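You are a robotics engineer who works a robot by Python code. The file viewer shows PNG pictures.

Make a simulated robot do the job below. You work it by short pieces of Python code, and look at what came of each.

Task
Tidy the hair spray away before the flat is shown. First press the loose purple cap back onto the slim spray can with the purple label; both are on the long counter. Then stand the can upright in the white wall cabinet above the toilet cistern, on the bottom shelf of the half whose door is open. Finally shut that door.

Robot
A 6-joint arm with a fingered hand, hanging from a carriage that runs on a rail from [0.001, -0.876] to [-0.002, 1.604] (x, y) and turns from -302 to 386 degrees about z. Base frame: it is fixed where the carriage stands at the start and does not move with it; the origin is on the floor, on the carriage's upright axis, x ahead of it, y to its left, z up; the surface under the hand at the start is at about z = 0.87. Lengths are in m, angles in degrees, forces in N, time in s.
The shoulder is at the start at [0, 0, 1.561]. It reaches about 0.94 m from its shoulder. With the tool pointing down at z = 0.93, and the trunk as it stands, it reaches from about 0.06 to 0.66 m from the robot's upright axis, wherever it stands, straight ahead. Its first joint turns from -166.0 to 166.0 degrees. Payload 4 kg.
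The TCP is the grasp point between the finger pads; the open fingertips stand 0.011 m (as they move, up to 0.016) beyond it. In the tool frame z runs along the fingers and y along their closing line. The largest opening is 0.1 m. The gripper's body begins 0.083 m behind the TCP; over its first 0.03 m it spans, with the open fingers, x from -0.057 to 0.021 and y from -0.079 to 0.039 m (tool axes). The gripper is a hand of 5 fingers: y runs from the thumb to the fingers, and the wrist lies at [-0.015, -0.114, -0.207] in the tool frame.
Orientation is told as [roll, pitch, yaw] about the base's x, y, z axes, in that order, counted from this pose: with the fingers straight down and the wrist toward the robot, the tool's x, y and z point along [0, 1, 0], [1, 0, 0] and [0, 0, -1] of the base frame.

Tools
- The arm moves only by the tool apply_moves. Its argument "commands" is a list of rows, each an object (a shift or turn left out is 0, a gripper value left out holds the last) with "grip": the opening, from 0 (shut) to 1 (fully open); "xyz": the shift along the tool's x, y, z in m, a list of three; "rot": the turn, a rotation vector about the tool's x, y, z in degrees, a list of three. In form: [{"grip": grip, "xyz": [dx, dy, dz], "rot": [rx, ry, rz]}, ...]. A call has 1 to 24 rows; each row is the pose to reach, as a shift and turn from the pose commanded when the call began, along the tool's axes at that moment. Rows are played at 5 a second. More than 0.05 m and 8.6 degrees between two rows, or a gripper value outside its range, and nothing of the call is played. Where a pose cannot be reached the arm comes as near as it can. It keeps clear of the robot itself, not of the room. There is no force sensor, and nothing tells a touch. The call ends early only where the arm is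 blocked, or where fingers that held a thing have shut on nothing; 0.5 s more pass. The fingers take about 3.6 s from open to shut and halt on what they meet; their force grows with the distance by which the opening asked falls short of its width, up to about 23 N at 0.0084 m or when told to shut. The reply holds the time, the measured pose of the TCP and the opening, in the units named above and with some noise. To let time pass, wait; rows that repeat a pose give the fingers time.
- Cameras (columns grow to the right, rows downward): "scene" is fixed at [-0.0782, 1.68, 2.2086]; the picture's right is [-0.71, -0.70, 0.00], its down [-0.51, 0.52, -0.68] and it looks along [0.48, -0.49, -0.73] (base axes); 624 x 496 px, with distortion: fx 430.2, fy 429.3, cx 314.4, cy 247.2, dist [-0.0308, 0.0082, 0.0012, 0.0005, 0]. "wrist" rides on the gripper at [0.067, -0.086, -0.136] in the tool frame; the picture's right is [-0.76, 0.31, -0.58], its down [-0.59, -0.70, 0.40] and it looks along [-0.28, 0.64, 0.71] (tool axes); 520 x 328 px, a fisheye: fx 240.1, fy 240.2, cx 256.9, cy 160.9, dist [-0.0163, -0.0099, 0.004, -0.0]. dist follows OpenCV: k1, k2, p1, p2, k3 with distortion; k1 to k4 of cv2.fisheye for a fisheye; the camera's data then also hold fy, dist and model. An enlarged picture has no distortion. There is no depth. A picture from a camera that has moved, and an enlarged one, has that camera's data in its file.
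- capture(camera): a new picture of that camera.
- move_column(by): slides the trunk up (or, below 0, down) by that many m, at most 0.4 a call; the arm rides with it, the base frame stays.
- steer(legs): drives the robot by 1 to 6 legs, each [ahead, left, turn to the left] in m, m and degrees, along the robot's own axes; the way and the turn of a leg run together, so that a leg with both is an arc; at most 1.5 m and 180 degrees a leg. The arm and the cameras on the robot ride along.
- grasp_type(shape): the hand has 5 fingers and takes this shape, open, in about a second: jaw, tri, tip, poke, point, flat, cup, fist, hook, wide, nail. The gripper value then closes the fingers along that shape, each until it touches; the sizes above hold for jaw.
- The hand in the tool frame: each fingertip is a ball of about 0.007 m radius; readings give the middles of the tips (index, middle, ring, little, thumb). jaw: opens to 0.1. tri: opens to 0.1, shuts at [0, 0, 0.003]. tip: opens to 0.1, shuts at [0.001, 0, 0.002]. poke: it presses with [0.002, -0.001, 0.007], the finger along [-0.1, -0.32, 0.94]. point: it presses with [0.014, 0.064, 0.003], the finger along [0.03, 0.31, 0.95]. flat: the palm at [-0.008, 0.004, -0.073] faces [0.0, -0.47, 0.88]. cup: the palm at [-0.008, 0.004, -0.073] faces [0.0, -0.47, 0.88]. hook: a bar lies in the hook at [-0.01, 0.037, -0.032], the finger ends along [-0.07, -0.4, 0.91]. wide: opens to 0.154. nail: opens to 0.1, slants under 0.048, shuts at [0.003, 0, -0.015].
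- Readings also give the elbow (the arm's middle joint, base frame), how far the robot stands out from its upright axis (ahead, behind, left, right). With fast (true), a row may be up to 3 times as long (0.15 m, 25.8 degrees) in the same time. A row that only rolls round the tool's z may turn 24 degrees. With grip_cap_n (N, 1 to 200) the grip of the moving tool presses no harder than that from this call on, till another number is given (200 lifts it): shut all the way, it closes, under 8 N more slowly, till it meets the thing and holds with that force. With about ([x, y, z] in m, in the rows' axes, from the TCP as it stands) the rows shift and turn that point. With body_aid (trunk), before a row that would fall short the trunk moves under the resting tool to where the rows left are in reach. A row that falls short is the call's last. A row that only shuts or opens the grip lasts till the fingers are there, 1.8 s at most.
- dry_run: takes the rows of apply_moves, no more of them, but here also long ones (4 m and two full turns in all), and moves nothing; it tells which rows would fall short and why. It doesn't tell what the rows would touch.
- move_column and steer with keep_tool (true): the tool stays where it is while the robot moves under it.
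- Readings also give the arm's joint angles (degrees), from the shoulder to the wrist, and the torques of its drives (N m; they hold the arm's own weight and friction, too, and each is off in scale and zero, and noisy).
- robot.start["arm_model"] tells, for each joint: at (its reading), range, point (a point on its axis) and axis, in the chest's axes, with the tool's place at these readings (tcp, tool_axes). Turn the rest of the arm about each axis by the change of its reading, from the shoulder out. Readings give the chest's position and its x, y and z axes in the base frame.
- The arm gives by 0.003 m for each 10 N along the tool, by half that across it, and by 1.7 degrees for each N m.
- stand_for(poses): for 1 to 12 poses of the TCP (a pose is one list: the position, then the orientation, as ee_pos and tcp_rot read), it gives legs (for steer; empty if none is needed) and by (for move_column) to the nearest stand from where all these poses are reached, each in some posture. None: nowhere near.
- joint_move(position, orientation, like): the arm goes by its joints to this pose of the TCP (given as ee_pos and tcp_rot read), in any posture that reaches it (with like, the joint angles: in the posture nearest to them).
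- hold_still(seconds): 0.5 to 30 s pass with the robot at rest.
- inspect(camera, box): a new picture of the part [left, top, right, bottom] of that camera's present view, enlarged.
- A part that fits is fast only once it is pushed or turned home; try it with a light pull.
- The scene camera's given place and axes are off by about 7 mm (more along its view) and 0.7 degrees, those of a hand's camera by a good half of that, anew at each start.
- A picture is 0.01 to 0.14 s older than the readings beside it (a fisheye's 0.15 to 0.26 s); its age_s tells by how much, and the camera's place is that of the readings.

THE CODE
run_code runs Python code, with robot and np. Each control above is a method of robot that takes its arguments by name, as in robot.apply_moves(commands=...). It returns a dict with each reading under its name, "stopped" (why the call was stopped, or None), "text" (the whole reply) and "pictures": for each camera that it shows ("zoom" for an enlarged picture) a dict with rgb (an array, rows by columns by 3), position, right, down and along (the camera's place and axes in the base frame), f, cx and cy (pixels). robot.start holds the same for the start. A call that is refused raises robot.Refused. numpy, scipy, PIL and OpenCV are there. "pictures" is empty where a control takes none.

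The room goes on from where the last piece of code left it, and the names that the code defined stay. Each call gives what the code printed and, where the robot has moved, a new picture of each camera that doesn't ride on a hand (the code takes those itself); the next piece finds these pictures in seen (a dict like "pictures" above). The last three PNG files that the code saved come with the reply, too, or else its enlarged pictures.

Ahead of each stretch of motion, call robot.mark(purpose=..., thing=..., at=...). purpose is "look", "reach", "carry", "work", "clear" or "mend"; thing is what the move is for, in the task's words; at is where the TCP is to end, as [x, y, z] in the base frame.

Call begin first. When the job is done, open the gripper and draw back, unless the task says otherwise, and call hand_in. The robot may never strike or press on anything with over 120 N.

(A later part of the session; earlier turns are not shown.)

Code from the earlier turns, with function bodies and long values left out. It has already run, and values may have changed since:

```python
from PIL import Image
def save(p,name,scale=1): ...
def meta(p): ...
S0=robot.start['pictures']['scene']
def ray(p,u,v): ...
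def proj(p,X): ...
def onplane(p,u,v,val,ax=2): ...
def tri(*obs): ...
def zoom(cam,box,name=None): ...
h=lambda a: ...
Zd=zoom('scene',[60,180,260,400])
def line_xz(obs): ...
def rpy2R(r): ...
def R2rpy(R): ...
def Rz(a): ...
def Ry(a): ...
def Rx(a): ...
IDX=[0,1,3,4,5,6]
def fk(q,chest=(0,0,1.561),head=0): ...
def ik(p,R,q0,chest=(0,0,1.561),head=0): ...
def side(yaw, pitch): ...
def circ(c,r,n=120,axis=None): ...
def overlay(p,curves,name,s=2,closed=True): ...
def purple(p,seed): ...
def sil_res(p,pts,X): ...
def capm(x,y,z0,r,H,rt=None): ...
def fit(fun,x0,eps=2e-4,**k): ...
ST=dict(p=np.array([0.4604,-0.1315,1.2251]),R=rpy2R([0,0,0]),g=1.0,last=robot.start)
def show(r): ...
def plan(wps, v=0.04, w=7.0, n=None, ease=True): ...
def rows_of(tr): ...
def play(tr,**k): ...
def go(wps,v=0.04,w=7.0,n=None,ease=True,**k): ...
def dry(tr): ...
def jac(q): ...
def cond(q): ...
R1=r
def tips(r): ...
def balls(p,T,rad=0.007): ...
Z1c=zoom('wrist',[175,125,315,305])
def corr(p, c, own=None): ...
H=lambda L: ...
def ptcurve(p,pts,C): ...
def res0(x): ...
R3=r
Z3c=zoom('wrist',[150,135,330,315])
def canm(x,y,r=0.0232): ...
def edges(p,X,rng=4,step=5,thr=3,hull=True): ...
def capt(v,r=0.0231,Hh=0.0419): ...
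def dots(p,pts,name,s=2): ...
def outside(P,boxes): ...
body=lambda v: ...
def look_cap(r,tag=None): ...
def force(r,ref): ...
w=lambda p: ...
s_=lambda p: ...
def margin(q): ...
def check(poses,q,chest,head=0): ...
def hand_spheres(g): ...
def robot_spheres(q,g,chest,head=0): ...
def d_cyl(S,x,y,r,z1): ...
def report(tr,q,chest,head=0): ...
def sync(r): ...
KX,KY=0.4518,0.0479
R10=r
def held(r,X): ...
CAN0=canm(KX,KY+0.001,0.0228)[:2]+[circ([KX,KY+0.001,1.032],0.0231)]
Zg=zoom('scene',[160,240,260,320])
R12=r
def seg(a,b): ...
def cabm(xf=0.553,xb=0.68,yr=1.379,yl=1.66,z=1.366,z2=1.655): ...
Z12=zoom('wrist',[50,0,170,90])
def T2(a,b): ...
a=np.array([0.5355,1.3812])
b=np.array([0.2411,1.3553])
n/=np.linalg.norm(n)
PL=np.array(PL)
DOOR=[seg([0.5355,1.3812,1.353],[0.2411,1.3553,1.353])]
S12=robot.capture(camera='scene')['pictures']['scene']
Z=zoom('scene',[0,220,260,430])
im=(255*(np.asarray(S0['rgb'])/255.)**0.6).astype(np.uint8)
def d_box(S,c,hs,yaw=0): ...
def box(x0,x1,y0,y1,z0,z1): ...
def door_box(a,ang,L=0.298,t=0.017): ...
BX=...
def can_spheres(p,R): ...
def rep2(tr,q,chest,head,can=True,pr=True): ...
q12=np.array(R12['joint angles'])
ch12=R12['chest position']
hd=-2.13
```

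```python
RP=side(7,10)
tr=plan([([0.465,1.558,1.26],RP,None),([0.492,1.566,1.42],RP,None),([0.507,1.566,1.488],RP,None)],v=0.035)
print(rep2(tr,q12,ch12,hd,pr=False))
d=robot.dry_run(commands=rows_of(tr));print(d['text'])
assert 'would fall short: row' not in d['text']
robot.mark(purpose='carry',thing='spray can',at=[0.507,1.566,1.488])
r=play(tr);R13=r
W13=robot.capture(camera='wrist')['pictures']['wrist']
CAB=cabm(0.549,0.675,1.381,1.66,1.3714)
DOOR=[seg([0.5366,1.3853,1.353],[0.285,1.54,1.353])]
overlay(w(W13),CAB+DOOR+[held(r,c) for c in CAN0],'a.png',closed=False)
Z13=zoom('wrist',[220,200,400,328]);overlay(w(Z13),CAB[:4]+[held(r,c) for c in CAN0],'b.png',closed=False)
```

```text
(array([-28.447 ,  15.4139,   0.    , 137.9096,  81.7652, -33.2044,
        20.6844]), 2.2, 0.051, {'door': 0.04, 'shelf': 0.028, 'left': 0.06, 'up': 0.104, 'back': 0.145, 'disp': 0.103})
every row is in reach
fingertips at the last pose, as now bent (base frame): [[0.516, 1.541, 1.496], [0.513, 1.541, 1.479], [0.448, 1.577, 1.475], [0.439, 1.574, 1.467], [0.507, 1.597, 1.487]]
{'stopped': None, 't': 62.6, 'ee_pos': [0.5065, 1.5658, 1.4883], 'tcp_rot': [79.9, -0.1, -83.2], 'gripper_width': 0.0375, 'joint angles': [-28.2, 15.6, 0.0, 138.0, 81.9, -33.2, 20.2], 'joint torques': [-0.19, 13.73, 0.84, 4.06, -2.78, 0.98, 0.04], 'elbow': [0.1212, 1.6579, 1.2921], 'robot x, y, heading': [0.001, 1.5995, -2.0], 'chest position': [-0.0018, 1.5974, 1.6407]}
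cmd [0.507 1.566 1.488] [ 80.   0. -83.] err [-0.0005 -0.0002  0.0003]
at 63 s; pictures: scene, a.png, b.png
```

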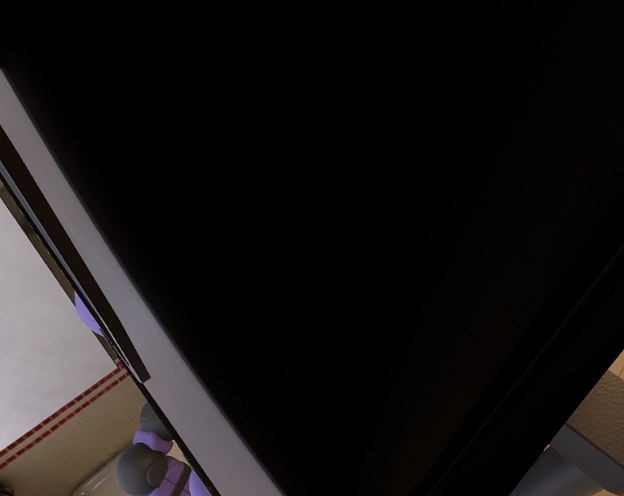

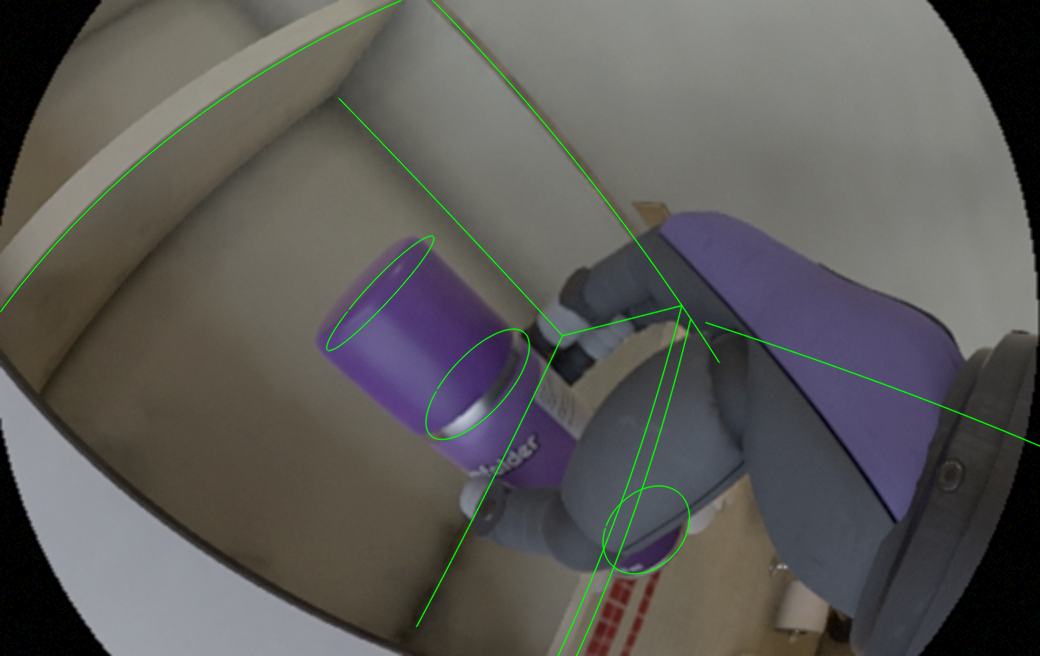

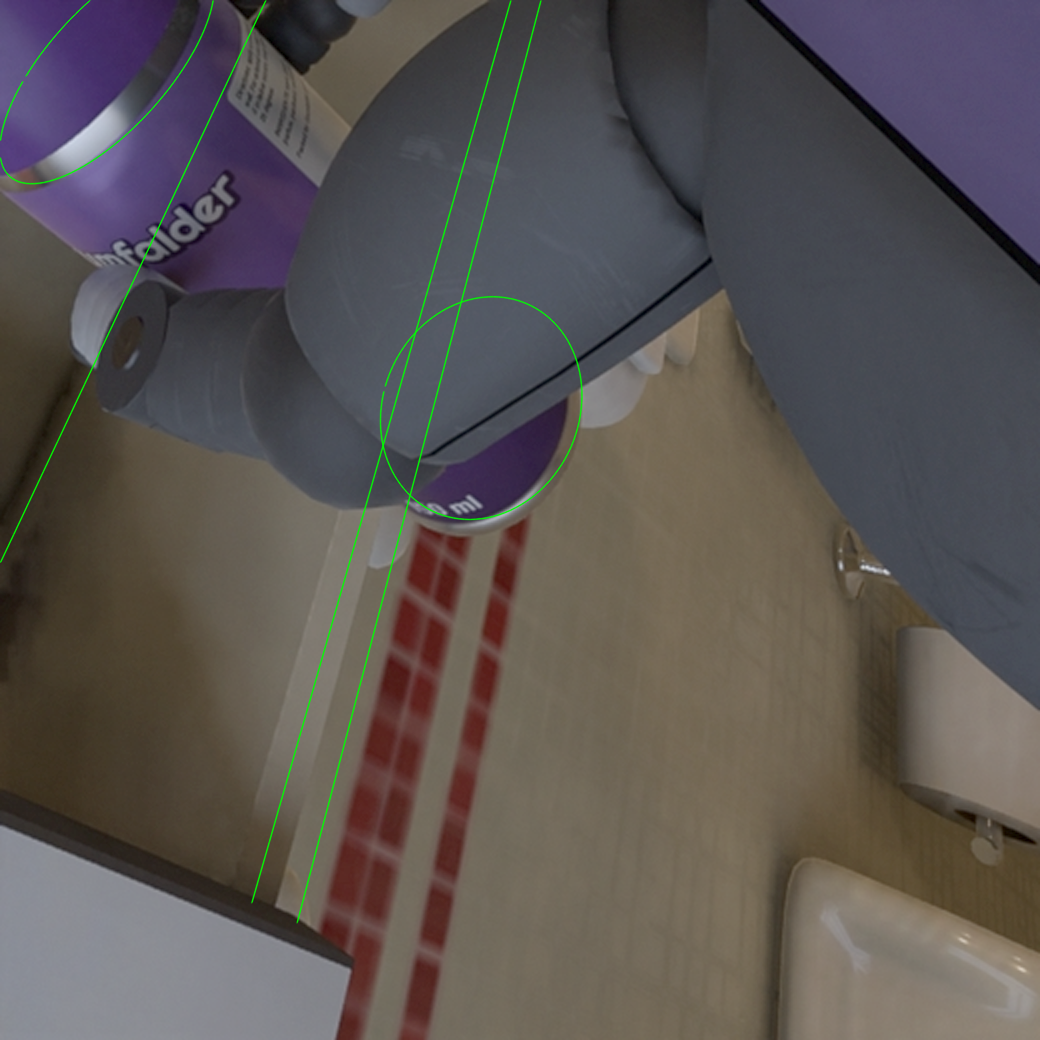

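```python
top=line_xz([(w(Z12),*H(a)) for a in ((772,760),(400,868),(0,990))]+[(w(Z13),*H(a)) for a in ((337,512),(290,680),(238,880))]);print(top)
bot=line_xz([(w(Z12),*H(a)) for a in ((803,792),(450,918),(120,1038))]+[(w(Z13),*H(a)) for a in ((372,540),(320,735),(278,905))]);print(bot)
zs=top[0][1]
print('back',[onplane(w(Z13),*H(a),zs) for a in ((70,385),(10,500))])
print('closed door corner',onplane(w(Z13),*H((352,968)),bot[0][1]-0.003))
print('upper shelf',[onplane(w(W13),*H(a),top[0][0],0) for a in ((200,116),(60,235))])
```

```text
(array([0.5533, 1.3737]), array([-0.0005,  0.0004,  0.0001,  0.001 ,  0.0002, -0.0012]))
(array([0.5531, 1.3594]), array([ 0.0003,  0.0001, -0.0004,  0.0006,  0.0002, -0.0008]))
back [array([0.6789, 1.5756, 1.3737]), array([0.6813, 1.6136, 1.3737])]
closed door corner [0.5344 1.6606 1.3564]
upper shelf [array([0.5533, 1.5442, 1.656 ]), array([0.5533, 1.6175, 1.6579])]
at 63 s; pictures: none, as the robot has not moved
```

```python
BX.update(shelf=box(0.553,0.68,1.37,1.96,1.358,1.3737),left=box(0.534,0.553,1.66,1.96,1.355,2.02),back=box(0.679,0.8,0,3,0,3))
CAB=cabm(0.553,0.68,1.381,1.66,1.3737)
tr=plan([([0.595,1.560,1.486],RP,None),([0.612,1.559,1.474],RP,None)],v=0.022)
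tr+=[(np.array([0.613,1.559,z]),RP,ST['g']) for z in (1.470,1.467,1.4648)]
print(rep2(tr,np.array(R13['joint angles']),ch12,hd,pr=False))
robot.mark(purpose='carry',thing='spray can',at=[0.613,1.559,1.465])
r=play(tr);R14=r;print(r['fingertips'])
W14=robot.capture(camera='wrist')['pictures']['wrist']
overlay(w(W14),CAB,'a.png',closed=False)
Z14=zoom('wrist',[220,200,400,328]);overlay(w(Z14),CAB[:1],'b.png',closed=False)
```

```text
(array([-19.4506,  21.042 ,   0.    , 114.864 ,  63.6102, -35.0908,
        43.4214]), 3.4, 0.051, {'door': 0.06, 'shelf': -0.001, 'left': 0.04, 'up': 0.093, 'back': 0.043, 'disp': 0.103})
{'stopped': None, 't': 64.8, 'ee_pos': [0.613, 1.558, 1.4651], 'tcp_rot': [80.1, -0.1, -83.2], 'gripper_width': 0.0375, 'joint angles': [-19.4, 21.2, 0.0, 114.6, 63.6, -34.8, 43.4], 'joint torques': [0.2, 16.6, 0.57, 4.59, -1.64, 1.17, -0.01], 'elbow': [0.1615, 1.6457, 1.3098], 'robot x, y, heading': [0.001, 1.5995, -2.0], 'chest position': [-0.0018, 1.5974, 1.6408]}
cmd [0.613  1.559  1.4648] [ 80.   0. -83.] err [ 0.     -0.001   0.0003]
[[0.0077, 0.0252, 0.0038], [-0.0093, 0.0256, 0.0035], [-0.0227, -0.0196, -0.0545], [-0.032, -0.0169, -0.0638], [0.0005, -0.0328, 0.0022]]
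at 65 s; pictures: scene, a.png, b.png
```

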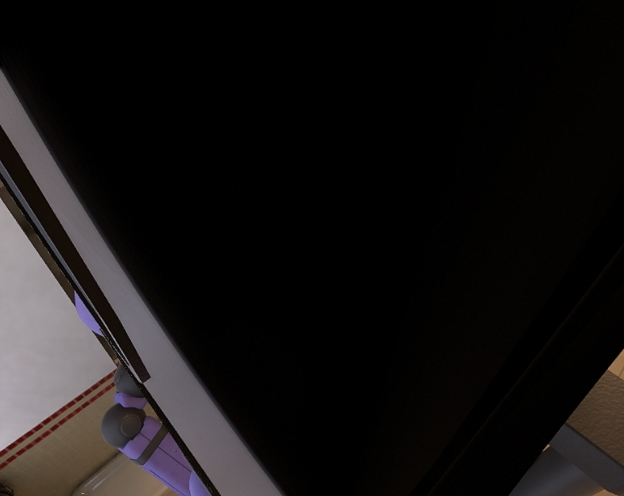

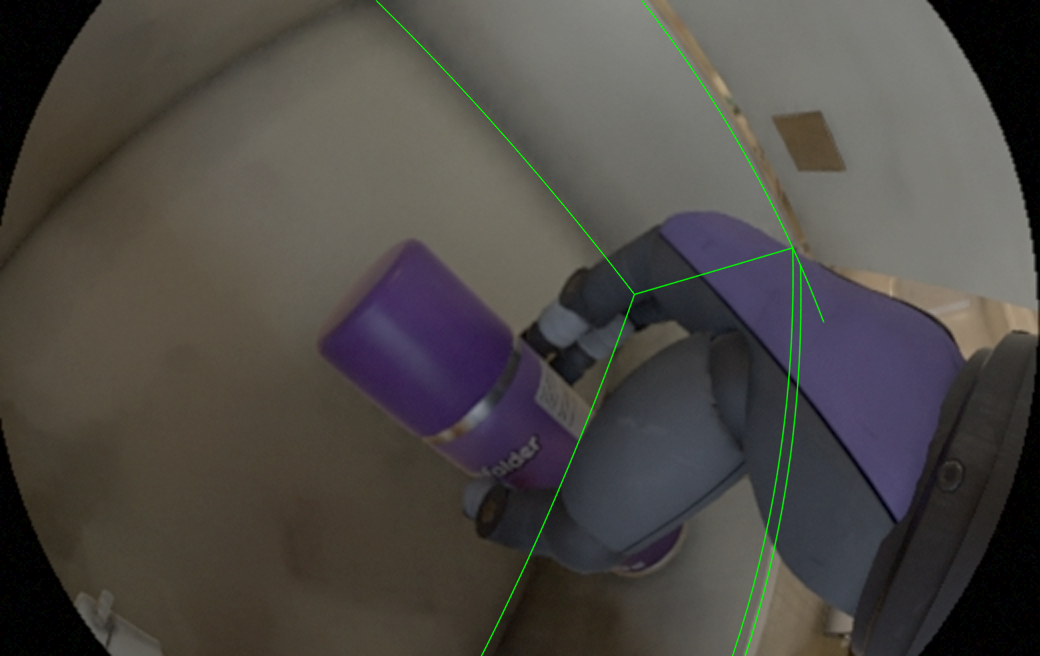

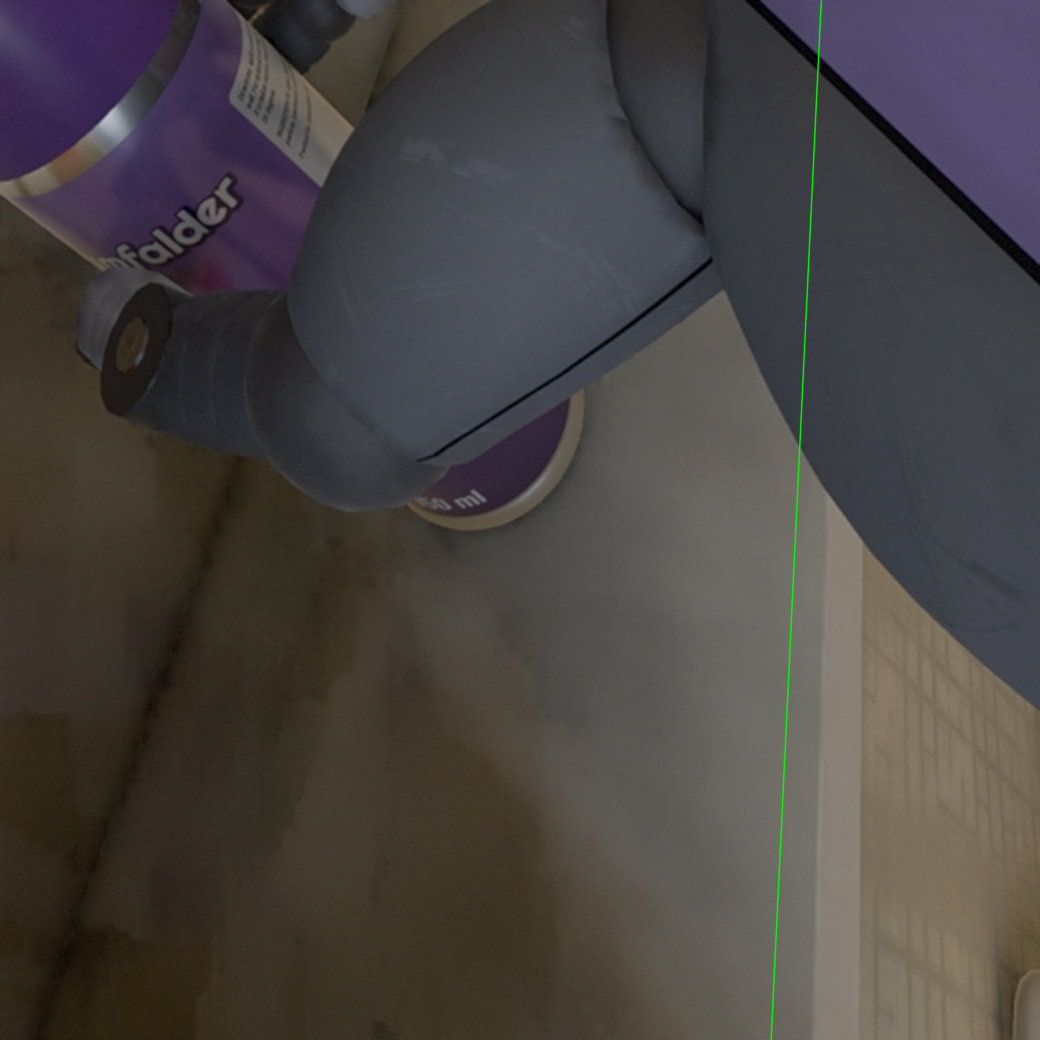

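```python
Z14b=zoom('wrist',[220,200,400,328]);overlay(w(Z14b),CAB[:1],'b.png',closed=False);print(meta(Z14)['position'],meta(Z14b)['position'],Z14['age_s'],Z14b['age_s'])
A=[(w(Z12),*H(a)) for a in ((772,760),(400,868),(0,990))];B=[(w(Z13),*H(a)) for a in ((337,512),(290,680),(238,880))];C=[(w(Z14),*H(a)) for a in ((828,500),(820,780),(812,1038))]
D=[(s_(Zg),*H((708,553))),(s_(Zd),h(412),h(797))]
print('12+14',line_xz(A+C));print('13+14',line_xz(B+C));print('scene+14',line_xz(D+C));print('all',line_xz(A+B+C+D))
print('back',line_xz([(w(Z14),*H(a)) for a in ((232,480),(150,715),(65,955))]+[(s_(Zg),*H((347,219)))]),[onplane(w(Z14),*H(a),0.679,0) for a in ((232,480),(150,715),(65,955))])
for nm,Z,r in (('1',Z1c,R1),('3',Z3c,R3),('12',Z12,R12),('13',Z13,R13),('14',Z14,R14)):
    Rr=rpy2R(r['tcp_rot']);print(nm,Rr.T@(Z['position']-np.array(r['ee_pos'])),Rr.T@Z['along'],Rr.T@Z['right'])
```

```text
[0.4813 1.63   1.5543] [0.4813 1.63   1.5543] 0.195 0.195
12+14 (array([0.5494, 1.3714]), array([-0.0004,  0.0004,  0.0001,  0.0001, -0.    , -0.    ]))
13+14 (array([0.5453, 1.3833]), array([ 0.0009,  0.0002, -0.0012,  0.0001, -0.    , -0.    ]))
scene+14 (array([0.5499, 1.3699]), array([ 0.0002, -0.0002,  0.0001, -0.    , -0.    ]))
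all (array([0.5504, 1.3727]), array([-0.001 , -0.0002, -0.0005,  0.0038,  0.0031,  0.0016, -0.0014,
       -0.0015, -0.0015, -0.0019, -0.0023]))
back (array([0.682 , 1.3635]), array([ 0.0005, -0.0001, -0.0004,  0.    ])) [array([0.679 , 1.5874, 1.3672]), array([0.679 , 1.6365, 1.3664]), array([0.679 , 1.6764, 1.366 ])]
1 [ 0.0664 -0.0862 -0.1357] [-0.2838  0.6428  0.7115] [-0.7567  0.3057 -0.5779]
3 [ 0.0679 -0.0865 -0.1356] [-0.2839  0.6427  0.7116] [-0.7565  0.306  -0.578 ]
12 [ 0.0667 -0.0857 -0.1354] [-0.2841  0.6423  0.7118] [-0.7562  0.3063 -0.5783]
13 [ 0.0674 -0.0846 -0.1351] [-0.2813  0.6416  0.7136] [-0.7571  0.3086 -0.5759]
14 [ 0.067  -0.0869 -0.1358] [-0.2842  0.6421  0.712 ] [-0.7567  0.3057 -0.5779]
at 65 s; pictures: b.png
```

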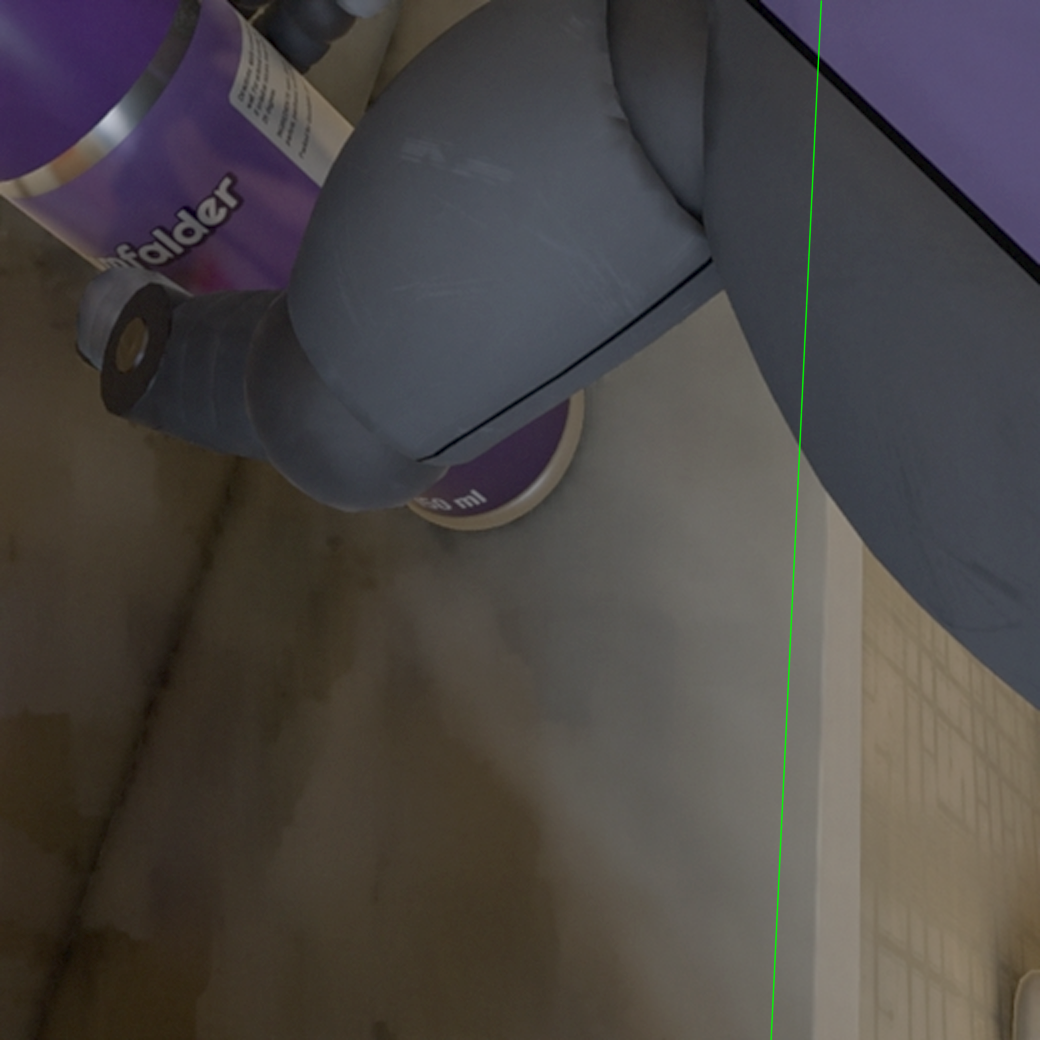

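```python
BX.update(shelf=box(0.549,0.68,1.37,1.96,1.356,1.371),left=box(0.53,0.549,1.66,1.96,1.352,2.02),back=box(0.675,0.8,0,3,0,3))
CAB=cabm(0.5495,0.676,1.381,1.66,1.3707)
robot.mark(purpose='carry',thing='spray can',at=[0.613,1.559,1.4608])
r=go([([0.613,1.559,1.4608],None,None)],n=2,ease=False);R15=r;print(force(r,R14),r['fingertips'])
Z15=zoom('wrist',[220,200,400,328]);overlay(w(Z15),CAB[:1],'b.png',closed=False)
```

```text
{'stopped': None, 't': 65.5, 'ee_pos': [0.6149, 1.5588, 1.4642], 'tcp_rot': [80.3, -0.3, -83.2], 'gripper_width': 0.0373, 'joint angles': [-19.2, 20.8, 0.0, 114.4, 62.9, -34.5, 44.2], 'joint torques': [-0.56, 12.53, 0.62, 2.79, -0.51, -0.54, -0.27], 'elbow': [0.1576, 1.6472, 1.3069], 'robot x, y, heading': [0.001, 1.5995, -2.0], 'chest position': [-0.0016, 1.5973, 1.6409]}
cmd [0.613  1.559  1.4608] [ 80.   0. -83.] err [ 0.0019 -0.0002  0.0034]
[ 4.179  -1.5209  6.1169] [[0.0077, 0.0252, 0.0038], [-0.0082, 0.0254, 0.0035], [-0.0227, -0.0196, -0.0545], [-0.032, -0.0169, -0.0638], [0.0018, -0.0319, 0.0027]]
at 65 s; pictures: scene, b.png
```

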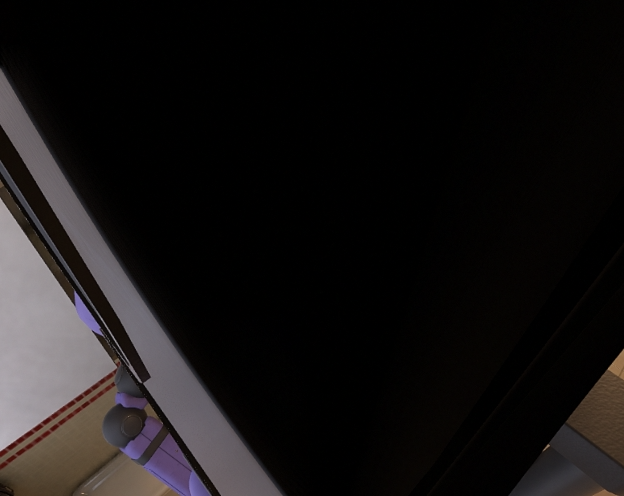

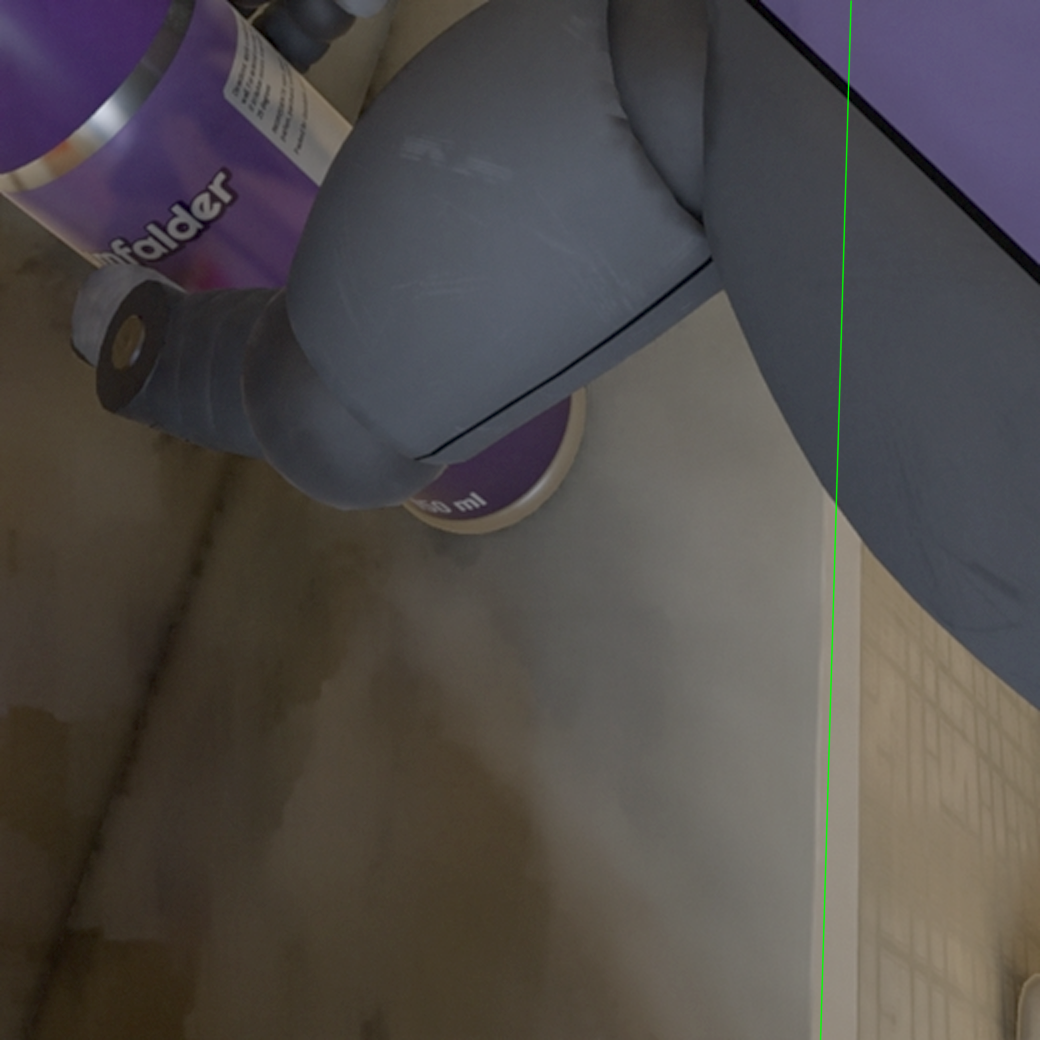

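```python
HG=np.array([0.532,1.366])
def door_at(ang,L=0.297,t=0.017):
    d=np.array([-np.sin(np.radians(ang)),np.cos(np.radians(ang))]);n=np.array([-d[1],d[0]])
    return (np.r_[HG+d*L/2-n*t/2,1.69],np.array([t/2,L/2,0.338]),ang)
print('door edge now',[onplane(w(W14),*H(a),1.355) for a in ((840,268),(940,285),(1030,308))])
def push_pose(ang,R,s=0.21,z=1.395,gap=0.0,g=0.15):
    d=np.array([-np.sin(np.radians(ang)),np.cos(np.radians(ang)),0]);n=np.array([-d[1],d[0],0])
    S=hand_spheres(g)[:3];lead=(-(S[:,:3]@R.T)@n+0.0075).max()
    return np.r_[HG,z]+d*s+n*(lead+gap)
for pit in (0,-15,-30):
  for yaw in (10,20,30,40):
   for s in (0.17,0.21):
    R=side(yaw,pit);p0=push_pose(58.4,R,s,gap=0.035)
    poses=[([0.48,1.55,1.3],side(10,pit)),(np.r_[p0[:2],1.28],R),(p0,R)]+[(push_pose(a,R,s),R) for a in (58.4,45,30,15,0)]
    m,c,qs=check(poses,q12,ch12,hd)
    cl=min(d_box(robot_spheres(q,0.15,ch12,hd)[12:],*door_at(a)) for q,a in zip(qs[3:],(58.4,45,30,15,0)))
    print(pit,yaw,s,m,c,round(cl,3),qs[2][IDX].round(0),fk(qs[2],ch12,hd)[2][3])
```

```text
door edge now [array([0.5259, 1.39  , 1.355 ]), array([0.464 , 1.4255, 1.355 ]), array([0.4143, 1.457 , 1.355 ])]
0 10 0.17 7.4 0.029 0.001 [ 48. -27. 140. -25. -20.  99.] [-0.0894  1.7027  1.2938]
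0 10 0.21 3.6 0.018 0.001 [ 59. -34. 143. -36. -16. 101.] [-0.0873  1.7538  1.3132]
0 20 0.17 8.8 0.034 0.012 [ 67. -20. 137. -55. -16. 112.] [-0.0351  1.6829  1.2792]
0 20 0.21 4.5 0.023 0.012 [ 79. -25. 142. -66. -11. 114.] [-0.0215  1.7207  1.2893]
0 30 0.17 11.2 0.045 0.023 [ 74. -12. 133. -72. -11. 119.] [-0.0114  1.6338  1.2696]
0 30 0.21 4.0 0.035 0.023 [ 83. -16. 138. -80.  -6. 121.] [-0.0075  1.6637  1.2737]
0 40 0.17 2.1 0.061 0.032 [ 75.  -4. 127. -82.  -5. 123.] [0.0013 1.5826 1.2679]
0 40 0.21 -11.6 0.052 0.032 [ 81. -10. 132. -84.  -2. 122.] [-0.0053  1.6247  1.2687]
-15 10 0.17 16.7 0.035 0.001 [ 41. -28. 130. -15.   0. 102.] [-0.1059  1.695   1.2961]
-15 10 0.21 13.2 0.024 0.001 [ 48. -35. 134. -22.   4. 102.] [-0.1196  1.737   1.3156]
-15 20 0.17 18.0 0.041 0.012 [ 60. -23. 128. -43.   1. 109.] [-0.0535  1.6958  1.2847]
-15 20 0.21 14.3 0.029 0.012 [ 71. -29. 132. -54.   4. 110.] [-0.0432  1.7367  1.2973]
-15 30 0.17 19.0 0.053 0.022 [ 69. -16. 124. -61.   3. 115.] [-0.0231  1.6596  1.2735]
-15 30 0.21 9.1 0.042 0.022 [ 79. -21. 128. -70.   6. 116.] [-0.0172  1.6922  1.2803]
-15 40 0.17 6.2 0.069 0.032 [ 72.  -8. 119. -73.   7. 119.] [-0.0063  1.6127  1.268 ]
-15 40 0.21 -3.7 0.058 0.032 [ 80. -13. 123. -80.   9. 120.] [-0.008   1.6415  1.2704]
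-30 10 0.17 26.7 0.03 -0.002 [ 30. -26. 120.  -1.  19. 109.] [-0.1103  1.6657  1.2904]
-30 10 0.21 23.1 0.019 -0.002 [ 31. -32. 124.  -2.  22. 109.] [-0.1425  1.6876  1.3073]
-30 20 0.17 27.6 0.043 0.008 [ 49. -23. 119. -29.  19. 112.] [-0.0715  1.6837  1.2846]
-30 20 0.21 23.9 0.034 0.008 [ 57. -29. 122. -37.  21. 111.] [-0.0781  1.7231  1.298 ]
-30 30 0.17 24.0 0.053 0.018 [ 61. -18. 115. -49.  19. 115.] [-0.0375  1.6659  1.2758]
-30 30 0.21 14.3 0.041 0.018 [ 69. -23. 119. -58.  20. 115.] [-0.0376  1.7013  1.2843]
-30 40 0.17 8.8 0.062 0.028 [ 66. -11. 111. -64.  20. 118.] [-0.0151  1.63    1.2694]
-30 40 0.21 1.3 0.055 0.028 [ 74. -16. 115. -71.  21. 118.] [-0.0184  1.6613  1.2736]
at 65 s; pictures: none, as the robot has not moved
```

```python
BX['door']=door_at(58.4)
robot.mark(purpose='clear',thing='spray can',at=[0.52,1.552,1.47])
r=play([(ST['p'],ST['R'],0.68)])
assert r['gripper_width']>0.06
tr=plan([([0.57,1.554,1.468],RP,None),([0.52,1.554,1.468],side(8,7),None)],v=0.025)
print(rep2(tr,np.array(R15['joint angles']),ch12,hd,can=False,pr=False))
r=play(tr);R16=r
W16=robot.capture(camera='wrist')['pictures']['wrist']
CANS=[circ([0.615,1.5615,1.3707+z],0.0228) for z in (0.005,0.119,0.162)]
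overlay(w(W16),CAB[:1]+CANS,'a.png',closed=False)
Z16=zoom('wrist',[110,160,300,328]);overlay(w(Z16),CANS,'b.png',closed=False)
RD=side(28,-15);SP=0.19
p0=push_pose(58.4,RD,SP,gap=0.035)
tr=plan([([0.485,1.555,1.38],side(10,-3),0.5),([0.455,1.535,1.295],side(14,-12),0.35),([0.40,1.48,1.272],side(21,-15),0.22),(np.r_[p0[:2]+[-0.004,-0.004],1.315],RD,0.15),(p0,RD,0.15)],v=0.035)
rep2(tr,np.array(r['joint angles']),ch12,hd,can=False)
```

```text
{'stopped': None, 't': 67.0, 'ee_pos': [0.6129, 1.5567, 1.4615], 'tcp_rot': [80.0, -0.2, -83.3], 'gripper_width': 0.0689, 'joint angles': [-19.2, 20.7, 0.0, 114.2, 63.0, -34.6, 44.4], 'joint torques': [-0.41, 17.57, 0.86, 5.54, -1.69, 1.34, -0.01], 'elbow': [0.1556, 1.6479, 1.3087], 'robot x, y, heading': [0.001, 1.5995, -2.0], 'chest position': [-0.0018, 1.5974, 1.6407]}
cmd [0.613  1.559  1.4608] [ 80.   0. -83.] err [-0.0001 -0.0023  0.0007]
(array([-23.7946,   9.0984,   0.    , 133.4425,  68.4665, -33.9052,
        37.8721]), 13.6, 0.052, {'door': 0.051, 'shelf': 0.046, 'left': 0.043, 'up': 0.105, 'back': 0.052, 'disp': 0.124})
{'stopped': None, 't': 68.6, 'ee_pos': [0.5217, 1.5526, 1.4694], 'tcp_rot': [82.7, 0.2, -82.2], 'gripper_width': 0.0689, 'joint angles': [-23.7, 9.8, 0.0, 133.6, 69.4, -34.4, 36.5], 'joint torques': [-0.09, 12.91, 0.63, 4.6, -2.13, 1.16, 0.02], 'elbow': [0.089, 1.6357, 1.2815], 'robot x, y, heading': [0.001, 1.5995, -2.0], 'chest position': [-0.0019, 1.5974, 1.6407]}
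cmd [0.52  1.554 1.468] [ 83.   0. -82.] err [ 0.0017 -0.0014  0.0014]
[0.5155 1.5543 1.4573] [-24.   6. 133.  65. -32.  43.] 0.0 -0.054 {'door': 0.049, 'shelf': 0.073, 'left': 0.059, 'up': 0.184, 'back': 0.142, 'disp': 0.138}
[0.5068 1.5547 1.436 ] [-23.   0. 131.  59. -28.  53.] 0.0 -0.057 {'door': 0.044, 'shelf': 0.057, 'left': 0.063, 'up': 0.206, 'back': 0.151, 'disp': 0.124}
[0.4942 1.555  1.4041] [-23.  -7. 128.  53. -20.  66.] 0.0 -0.063 {'door': 0.036, 'shelf': 0.043, 'left': 0.071, 'up': 0.24, 'back': 0.163, 'disp': 0.108}
[0.4822 1.5548 1.372 ] [-22. -12. 123.  48. -11.  77.] 0.0 -0.066 {'door': 0.028, 'shelf': 0.049, 'left': 0.08, 'up': 0.274, 'back': 0.175, 'disp': 0.1}
[0.4721 1.5497 1.3355] [-20. -15. 116.  43.  -2.  87.] 0.0 -0.065 {'door': 0.03, 'shelf': 0.063, 'left': 0.094, 'up': 0.311, 'back': 0.184, 'disp': 0.097}
[0.4612 1.54   1.3039] [-16. -17. 110.  38.   7.  95.] 0.0 -0.06 {'door': 0.037, 'shelf': 0.084, 'left': 0.118, 'up': 0.345, 'back': 0.195, 'disp': 0.101}
[0.4447 1.5259 1.287 ] [ -8. -20. 107.  29.  13.  99.] 0.0 -0.05 {'door': 0.03, 'shelf': 0.106, 'left': 0.147, 'up': 0.365, 'back': 0.211, 'disp': 0.111}
[0.42   1.5008 1.2756] [  8. -24. 107.   9.  18. 100.] 0.0 -0.04 {'door': 0.039, 'shelf': 0.133, 'left': 0.186, 'up': 0.383, 'back': 0.235, 'disp': 0.128}
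[0.3955 1.4754 1.2723] [ 32. -25. 107. -19.  20.  96.] 0.0 -0.039 {'door': 0.061, 'shelf': 0.157, 'left': 0.222, 'up': 0.395, 'back': 0.26, 'disp': 0.15}
[0.3678 1.447  1.2821] [ 57. -23. 107. -47.  17.  94.] 0.0 -0.053 {'door': 0.057, 'shelf': 0.178, 'left': 0.258, 'up': 0.397, 'back': 0.287, 'disp': 0.177}
[0.3444 1.4227 1.3008] [ 72. -20. 108. -63.  13.  97.] 0.0 -0.074 {'door': 0.055, 'shelf': 0.195, 'left': 0.288, 'up': 0.391, 'back': 0.311, 'disp': 0.201}
[0.3386 1.4168 1.3229] [ 75. -20. 112. -67.  11. 102.] 0.0 -0.081 {'door': 0.047, 'shelf': 0.195, 'left': 0.293, 'up': 0.375, 'back': 0.317, 'disp': 0.207}
[0.3394 1.4175 1.3547] [ 74. -20. 119. -65.   8. 108.] 0.0 -0.08 {'door': 0.038, 'shelf': 0.19, 'left': 0.291, 'up': 0.348, 'back': 0.316, 'disp': 0.208}
[0.3411 1.4193 1.3809] [ 73. -20. 124. -63.   6. 112.] 0.0 -0.077 {'door': 0.036, 'shelf': 0.188, 'left': 0.289, 'up': 0.326, 'back': 0.314, 'disp': 0.211}
[0.3426 1.4208 1.395 ] [ 73. -20. 127. -63.   4. 115.] 0.0 -0.075 {'door': 0.033, 'shelf': 0.187, 'left': 0.286, 'up': 0.314, 'back': 0.313, 'disp': 0.213}
at 69 s; pictures: scene, a.png, b.png
```

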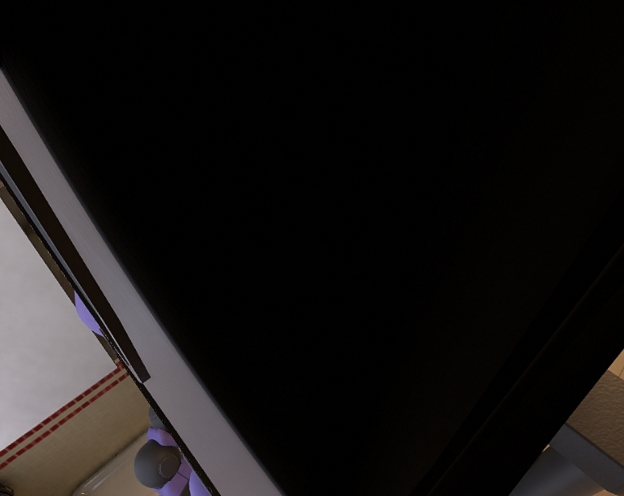

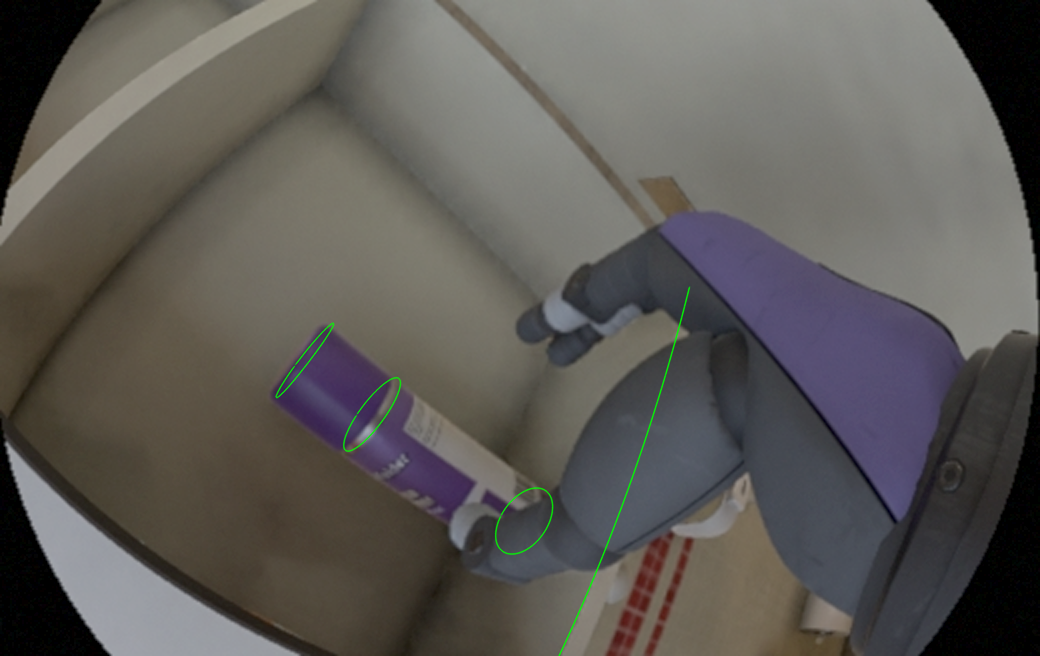

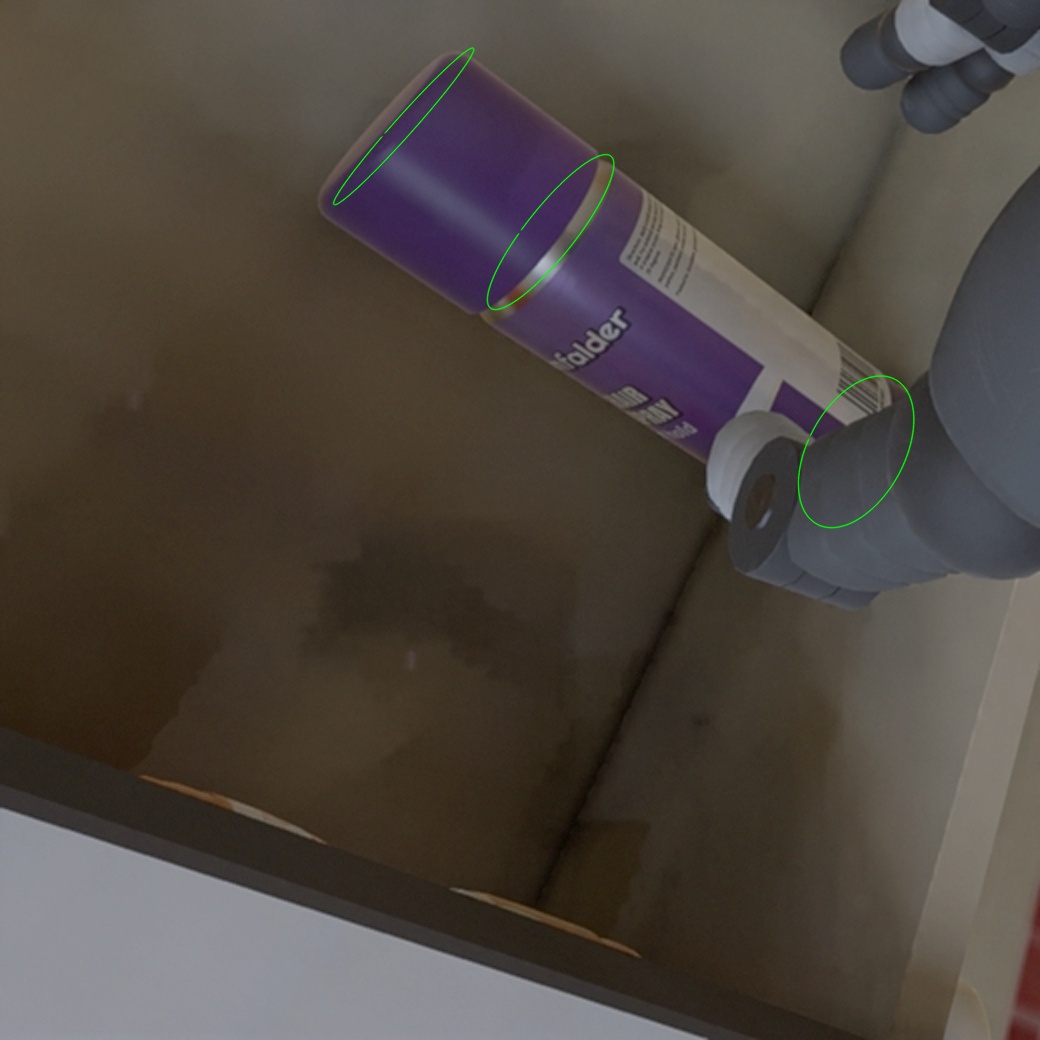

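```python
tr=plan([([0.488,1.56,1.38],side(10,-3),0.5),([0.457,1.54,1.292],side(14,-12),0.35),([0.40,1.48,1.27],side(21,-15),0.22),(np.r_[p0[:2]+[-0.002,-0.002],1.315],RD,0.15),(p0,RD,0.15)],v=0.03)
print(rep2(tr,np.array(R16['joint angles']),ch12,hd,can=False,pr=False))
d=robot.dry_run(commands=rows_of(tr));print(d['text'])
assert 'every row is in reach' in d['text']
robot.mark(purpose='reach',thing='cabinet door',at=p0.tolist())
r=play(tr);R17=r;print(r['fingertips'])
def doorm(a):
    d=np.array([-np.sin(np.radians(a)),np.cos(np.radians(a))]);e=HG+0.296*d
    return [seg(np.r_[HG,1.355],np.r_[e,1.355]),seg(np.r_[e,1.355],np.r_[e,1.6]),seg(np.r_[HG,1.355],np.r_[HG,1.8])]
W17=robot.capture(camera='wrist')['pictures']['wrist']
overlay(w(W17),doorm(58.4),'a.png',closed=False)
```

```text
(array([ 72.5356, -20.0002,   0.    , 127.0258, -62.5133,   4.3109,
       114.5589]), 14.2, 0.038, {'door': 0.033, 'shelf': 0.041, 'left': 0.057, 'up': 0.182, 'back': 0.141, 'disp': 0.098})
every row is in reach
fingertips at the last pose, as now bent (base frame): [[0.364, 1.385, 1.404], [0.368, 1.387, 1.388], [0.306, 1.419, 1.361], [0.301, 1.416, 1.351], [0.326, 1.458, 1.396]]
{'stopped': None, 't': 73.0, 'ee_pos': [0.3435, 1.4184, 1.3961], 'tcp_rot': [105.1, 0.1, -62.0], 'gripper_width': 0.0152, 'joint angles': [72.6, -19.5, 0.0, 126.9, -62.5, 4.2, 115.0], 'joint torques': [-0.8, 2.27, 0.74, 5.89, 1.05, 1.74, -0.06], 'elbow': [-0.0217, 1.6837, 1.2788], 'robot x, y, heading': [0.001, 1.5995, -2.0], 'chest position': [-0.0018, 1.5974, 1.6407]}
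cmd [0.3426 1.4208 1.395 ] [105.   0. -62.] err [ 0.0009 -0.0024  0.0011]
[[0.0081, 0.0151, 0.0036], [-0.0089, 0.0146, 0.0037], [-0.0237, -0.0167, -0.0404], [-0.0328, -0.0163, -0.0495], [-0.0002, -0.0163, 0.0036]]
at 73 s; pictures: scene, a.png
```

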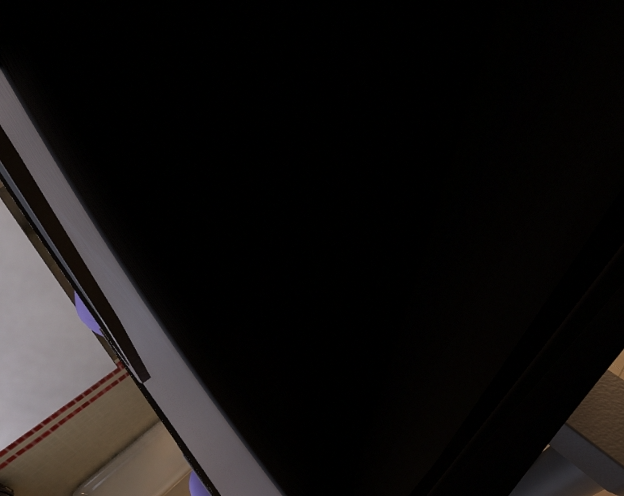

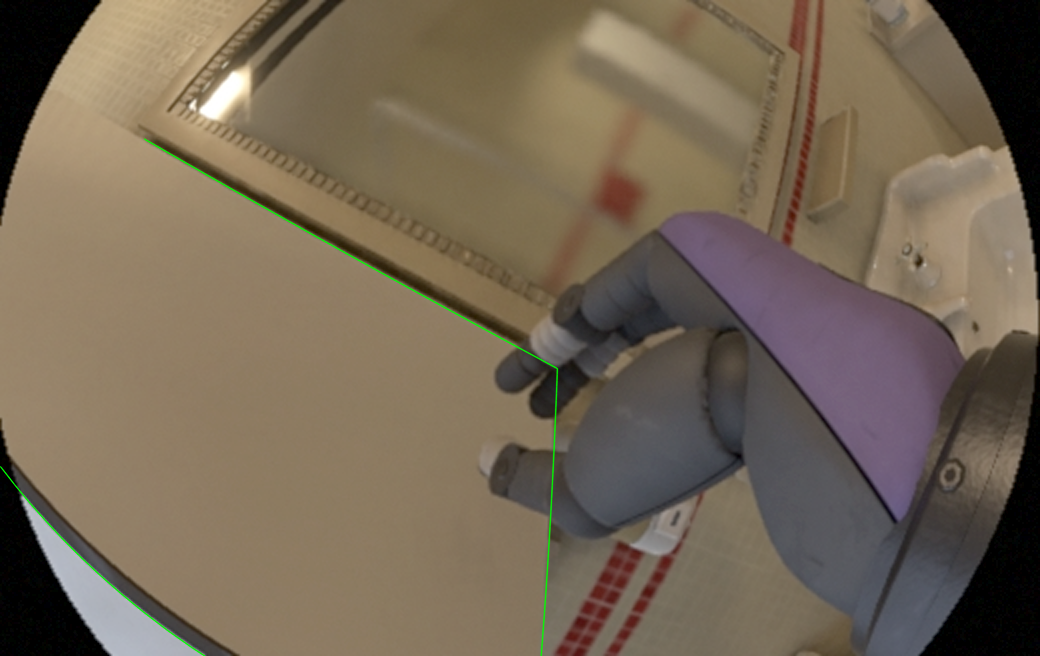

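```python
wps=[]
for a in (58.4,48,38,28,18,9,1.0):
    R=side(12+16*a/58.4,-15+7*(1-a/58.4));wps.append((push_pose(a,R,SP+0.02*(1-a/58.4)),R,0.15))
tr=plan(wps,v=0.0125);print(len(tr))
q=np.array(R17['joint angles']);print(check([(p,R) for p,R,g in tr],q,ch12,hd)[:2])
d=robot.dry_run(commands=rows_of(tr));print(d['text'])
assert 'every row is in reach' in d['text']
robot.mark(purpose='work',thing='cabinet door',at=wps[-1][0].tolist())
r=play(tr);R18=r;print(tips(r))
W18=robot.capture(camera='wrist')['pictures']['wrist']
overlay(w(W18),doorm(0),'a.png',closed=False)
Zs18=zoom('scene',[70,310,160,390]);overlay(Zs18,[],'b.png')
```

```text
22
(15.0, 0.036)
every row is in reach
fingertips at the last pose, as now bent (base frame): [[0.52, 1.56, 1.403], [0.522, 1.561, 1.387], [0.474, 1.583, 1.365], [0.468, 1.581, 1.355], [0.513, 1.591, 1.395]]
{'stopped': None, 't': 77.6, 'ee_pos': [0.5143, 1.5754, 1.3933], 'tcp_rot': [98.0, 0.1, -77.5], 'gripper_width': 0.0153, 'joint angles': [-21.5, -6.5, 0.0, 119.2, 44.6, -10.1, 79.0], 'joint torques': [-0.58, 8.67, 0.49, 6.44, -0.6, 1.62, -0.08], 'elbow': [-0.0062, 1.5974, 1.2699], 'robot x, y, heading': [0.001, 1.5995, -2.0], 'chest position': [-0.0018, 1.5974, 1.6407]}
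cmd [0.5132 1.5754 1.395 ] [ 98.1199   0.     -77.726 ] err [ 0.0011  0.     -0.0017]
[[0.52   1.5612 1.4018]
 [0.5222 1.5622 1.385 ]
 [0.4748 1.5838 1.3642]
 [0.4674 1.5818 1.354 ]
 [0.5142 1.5904 1.3939]]
at 78 s; pictures: scene, a.png, b.png
```

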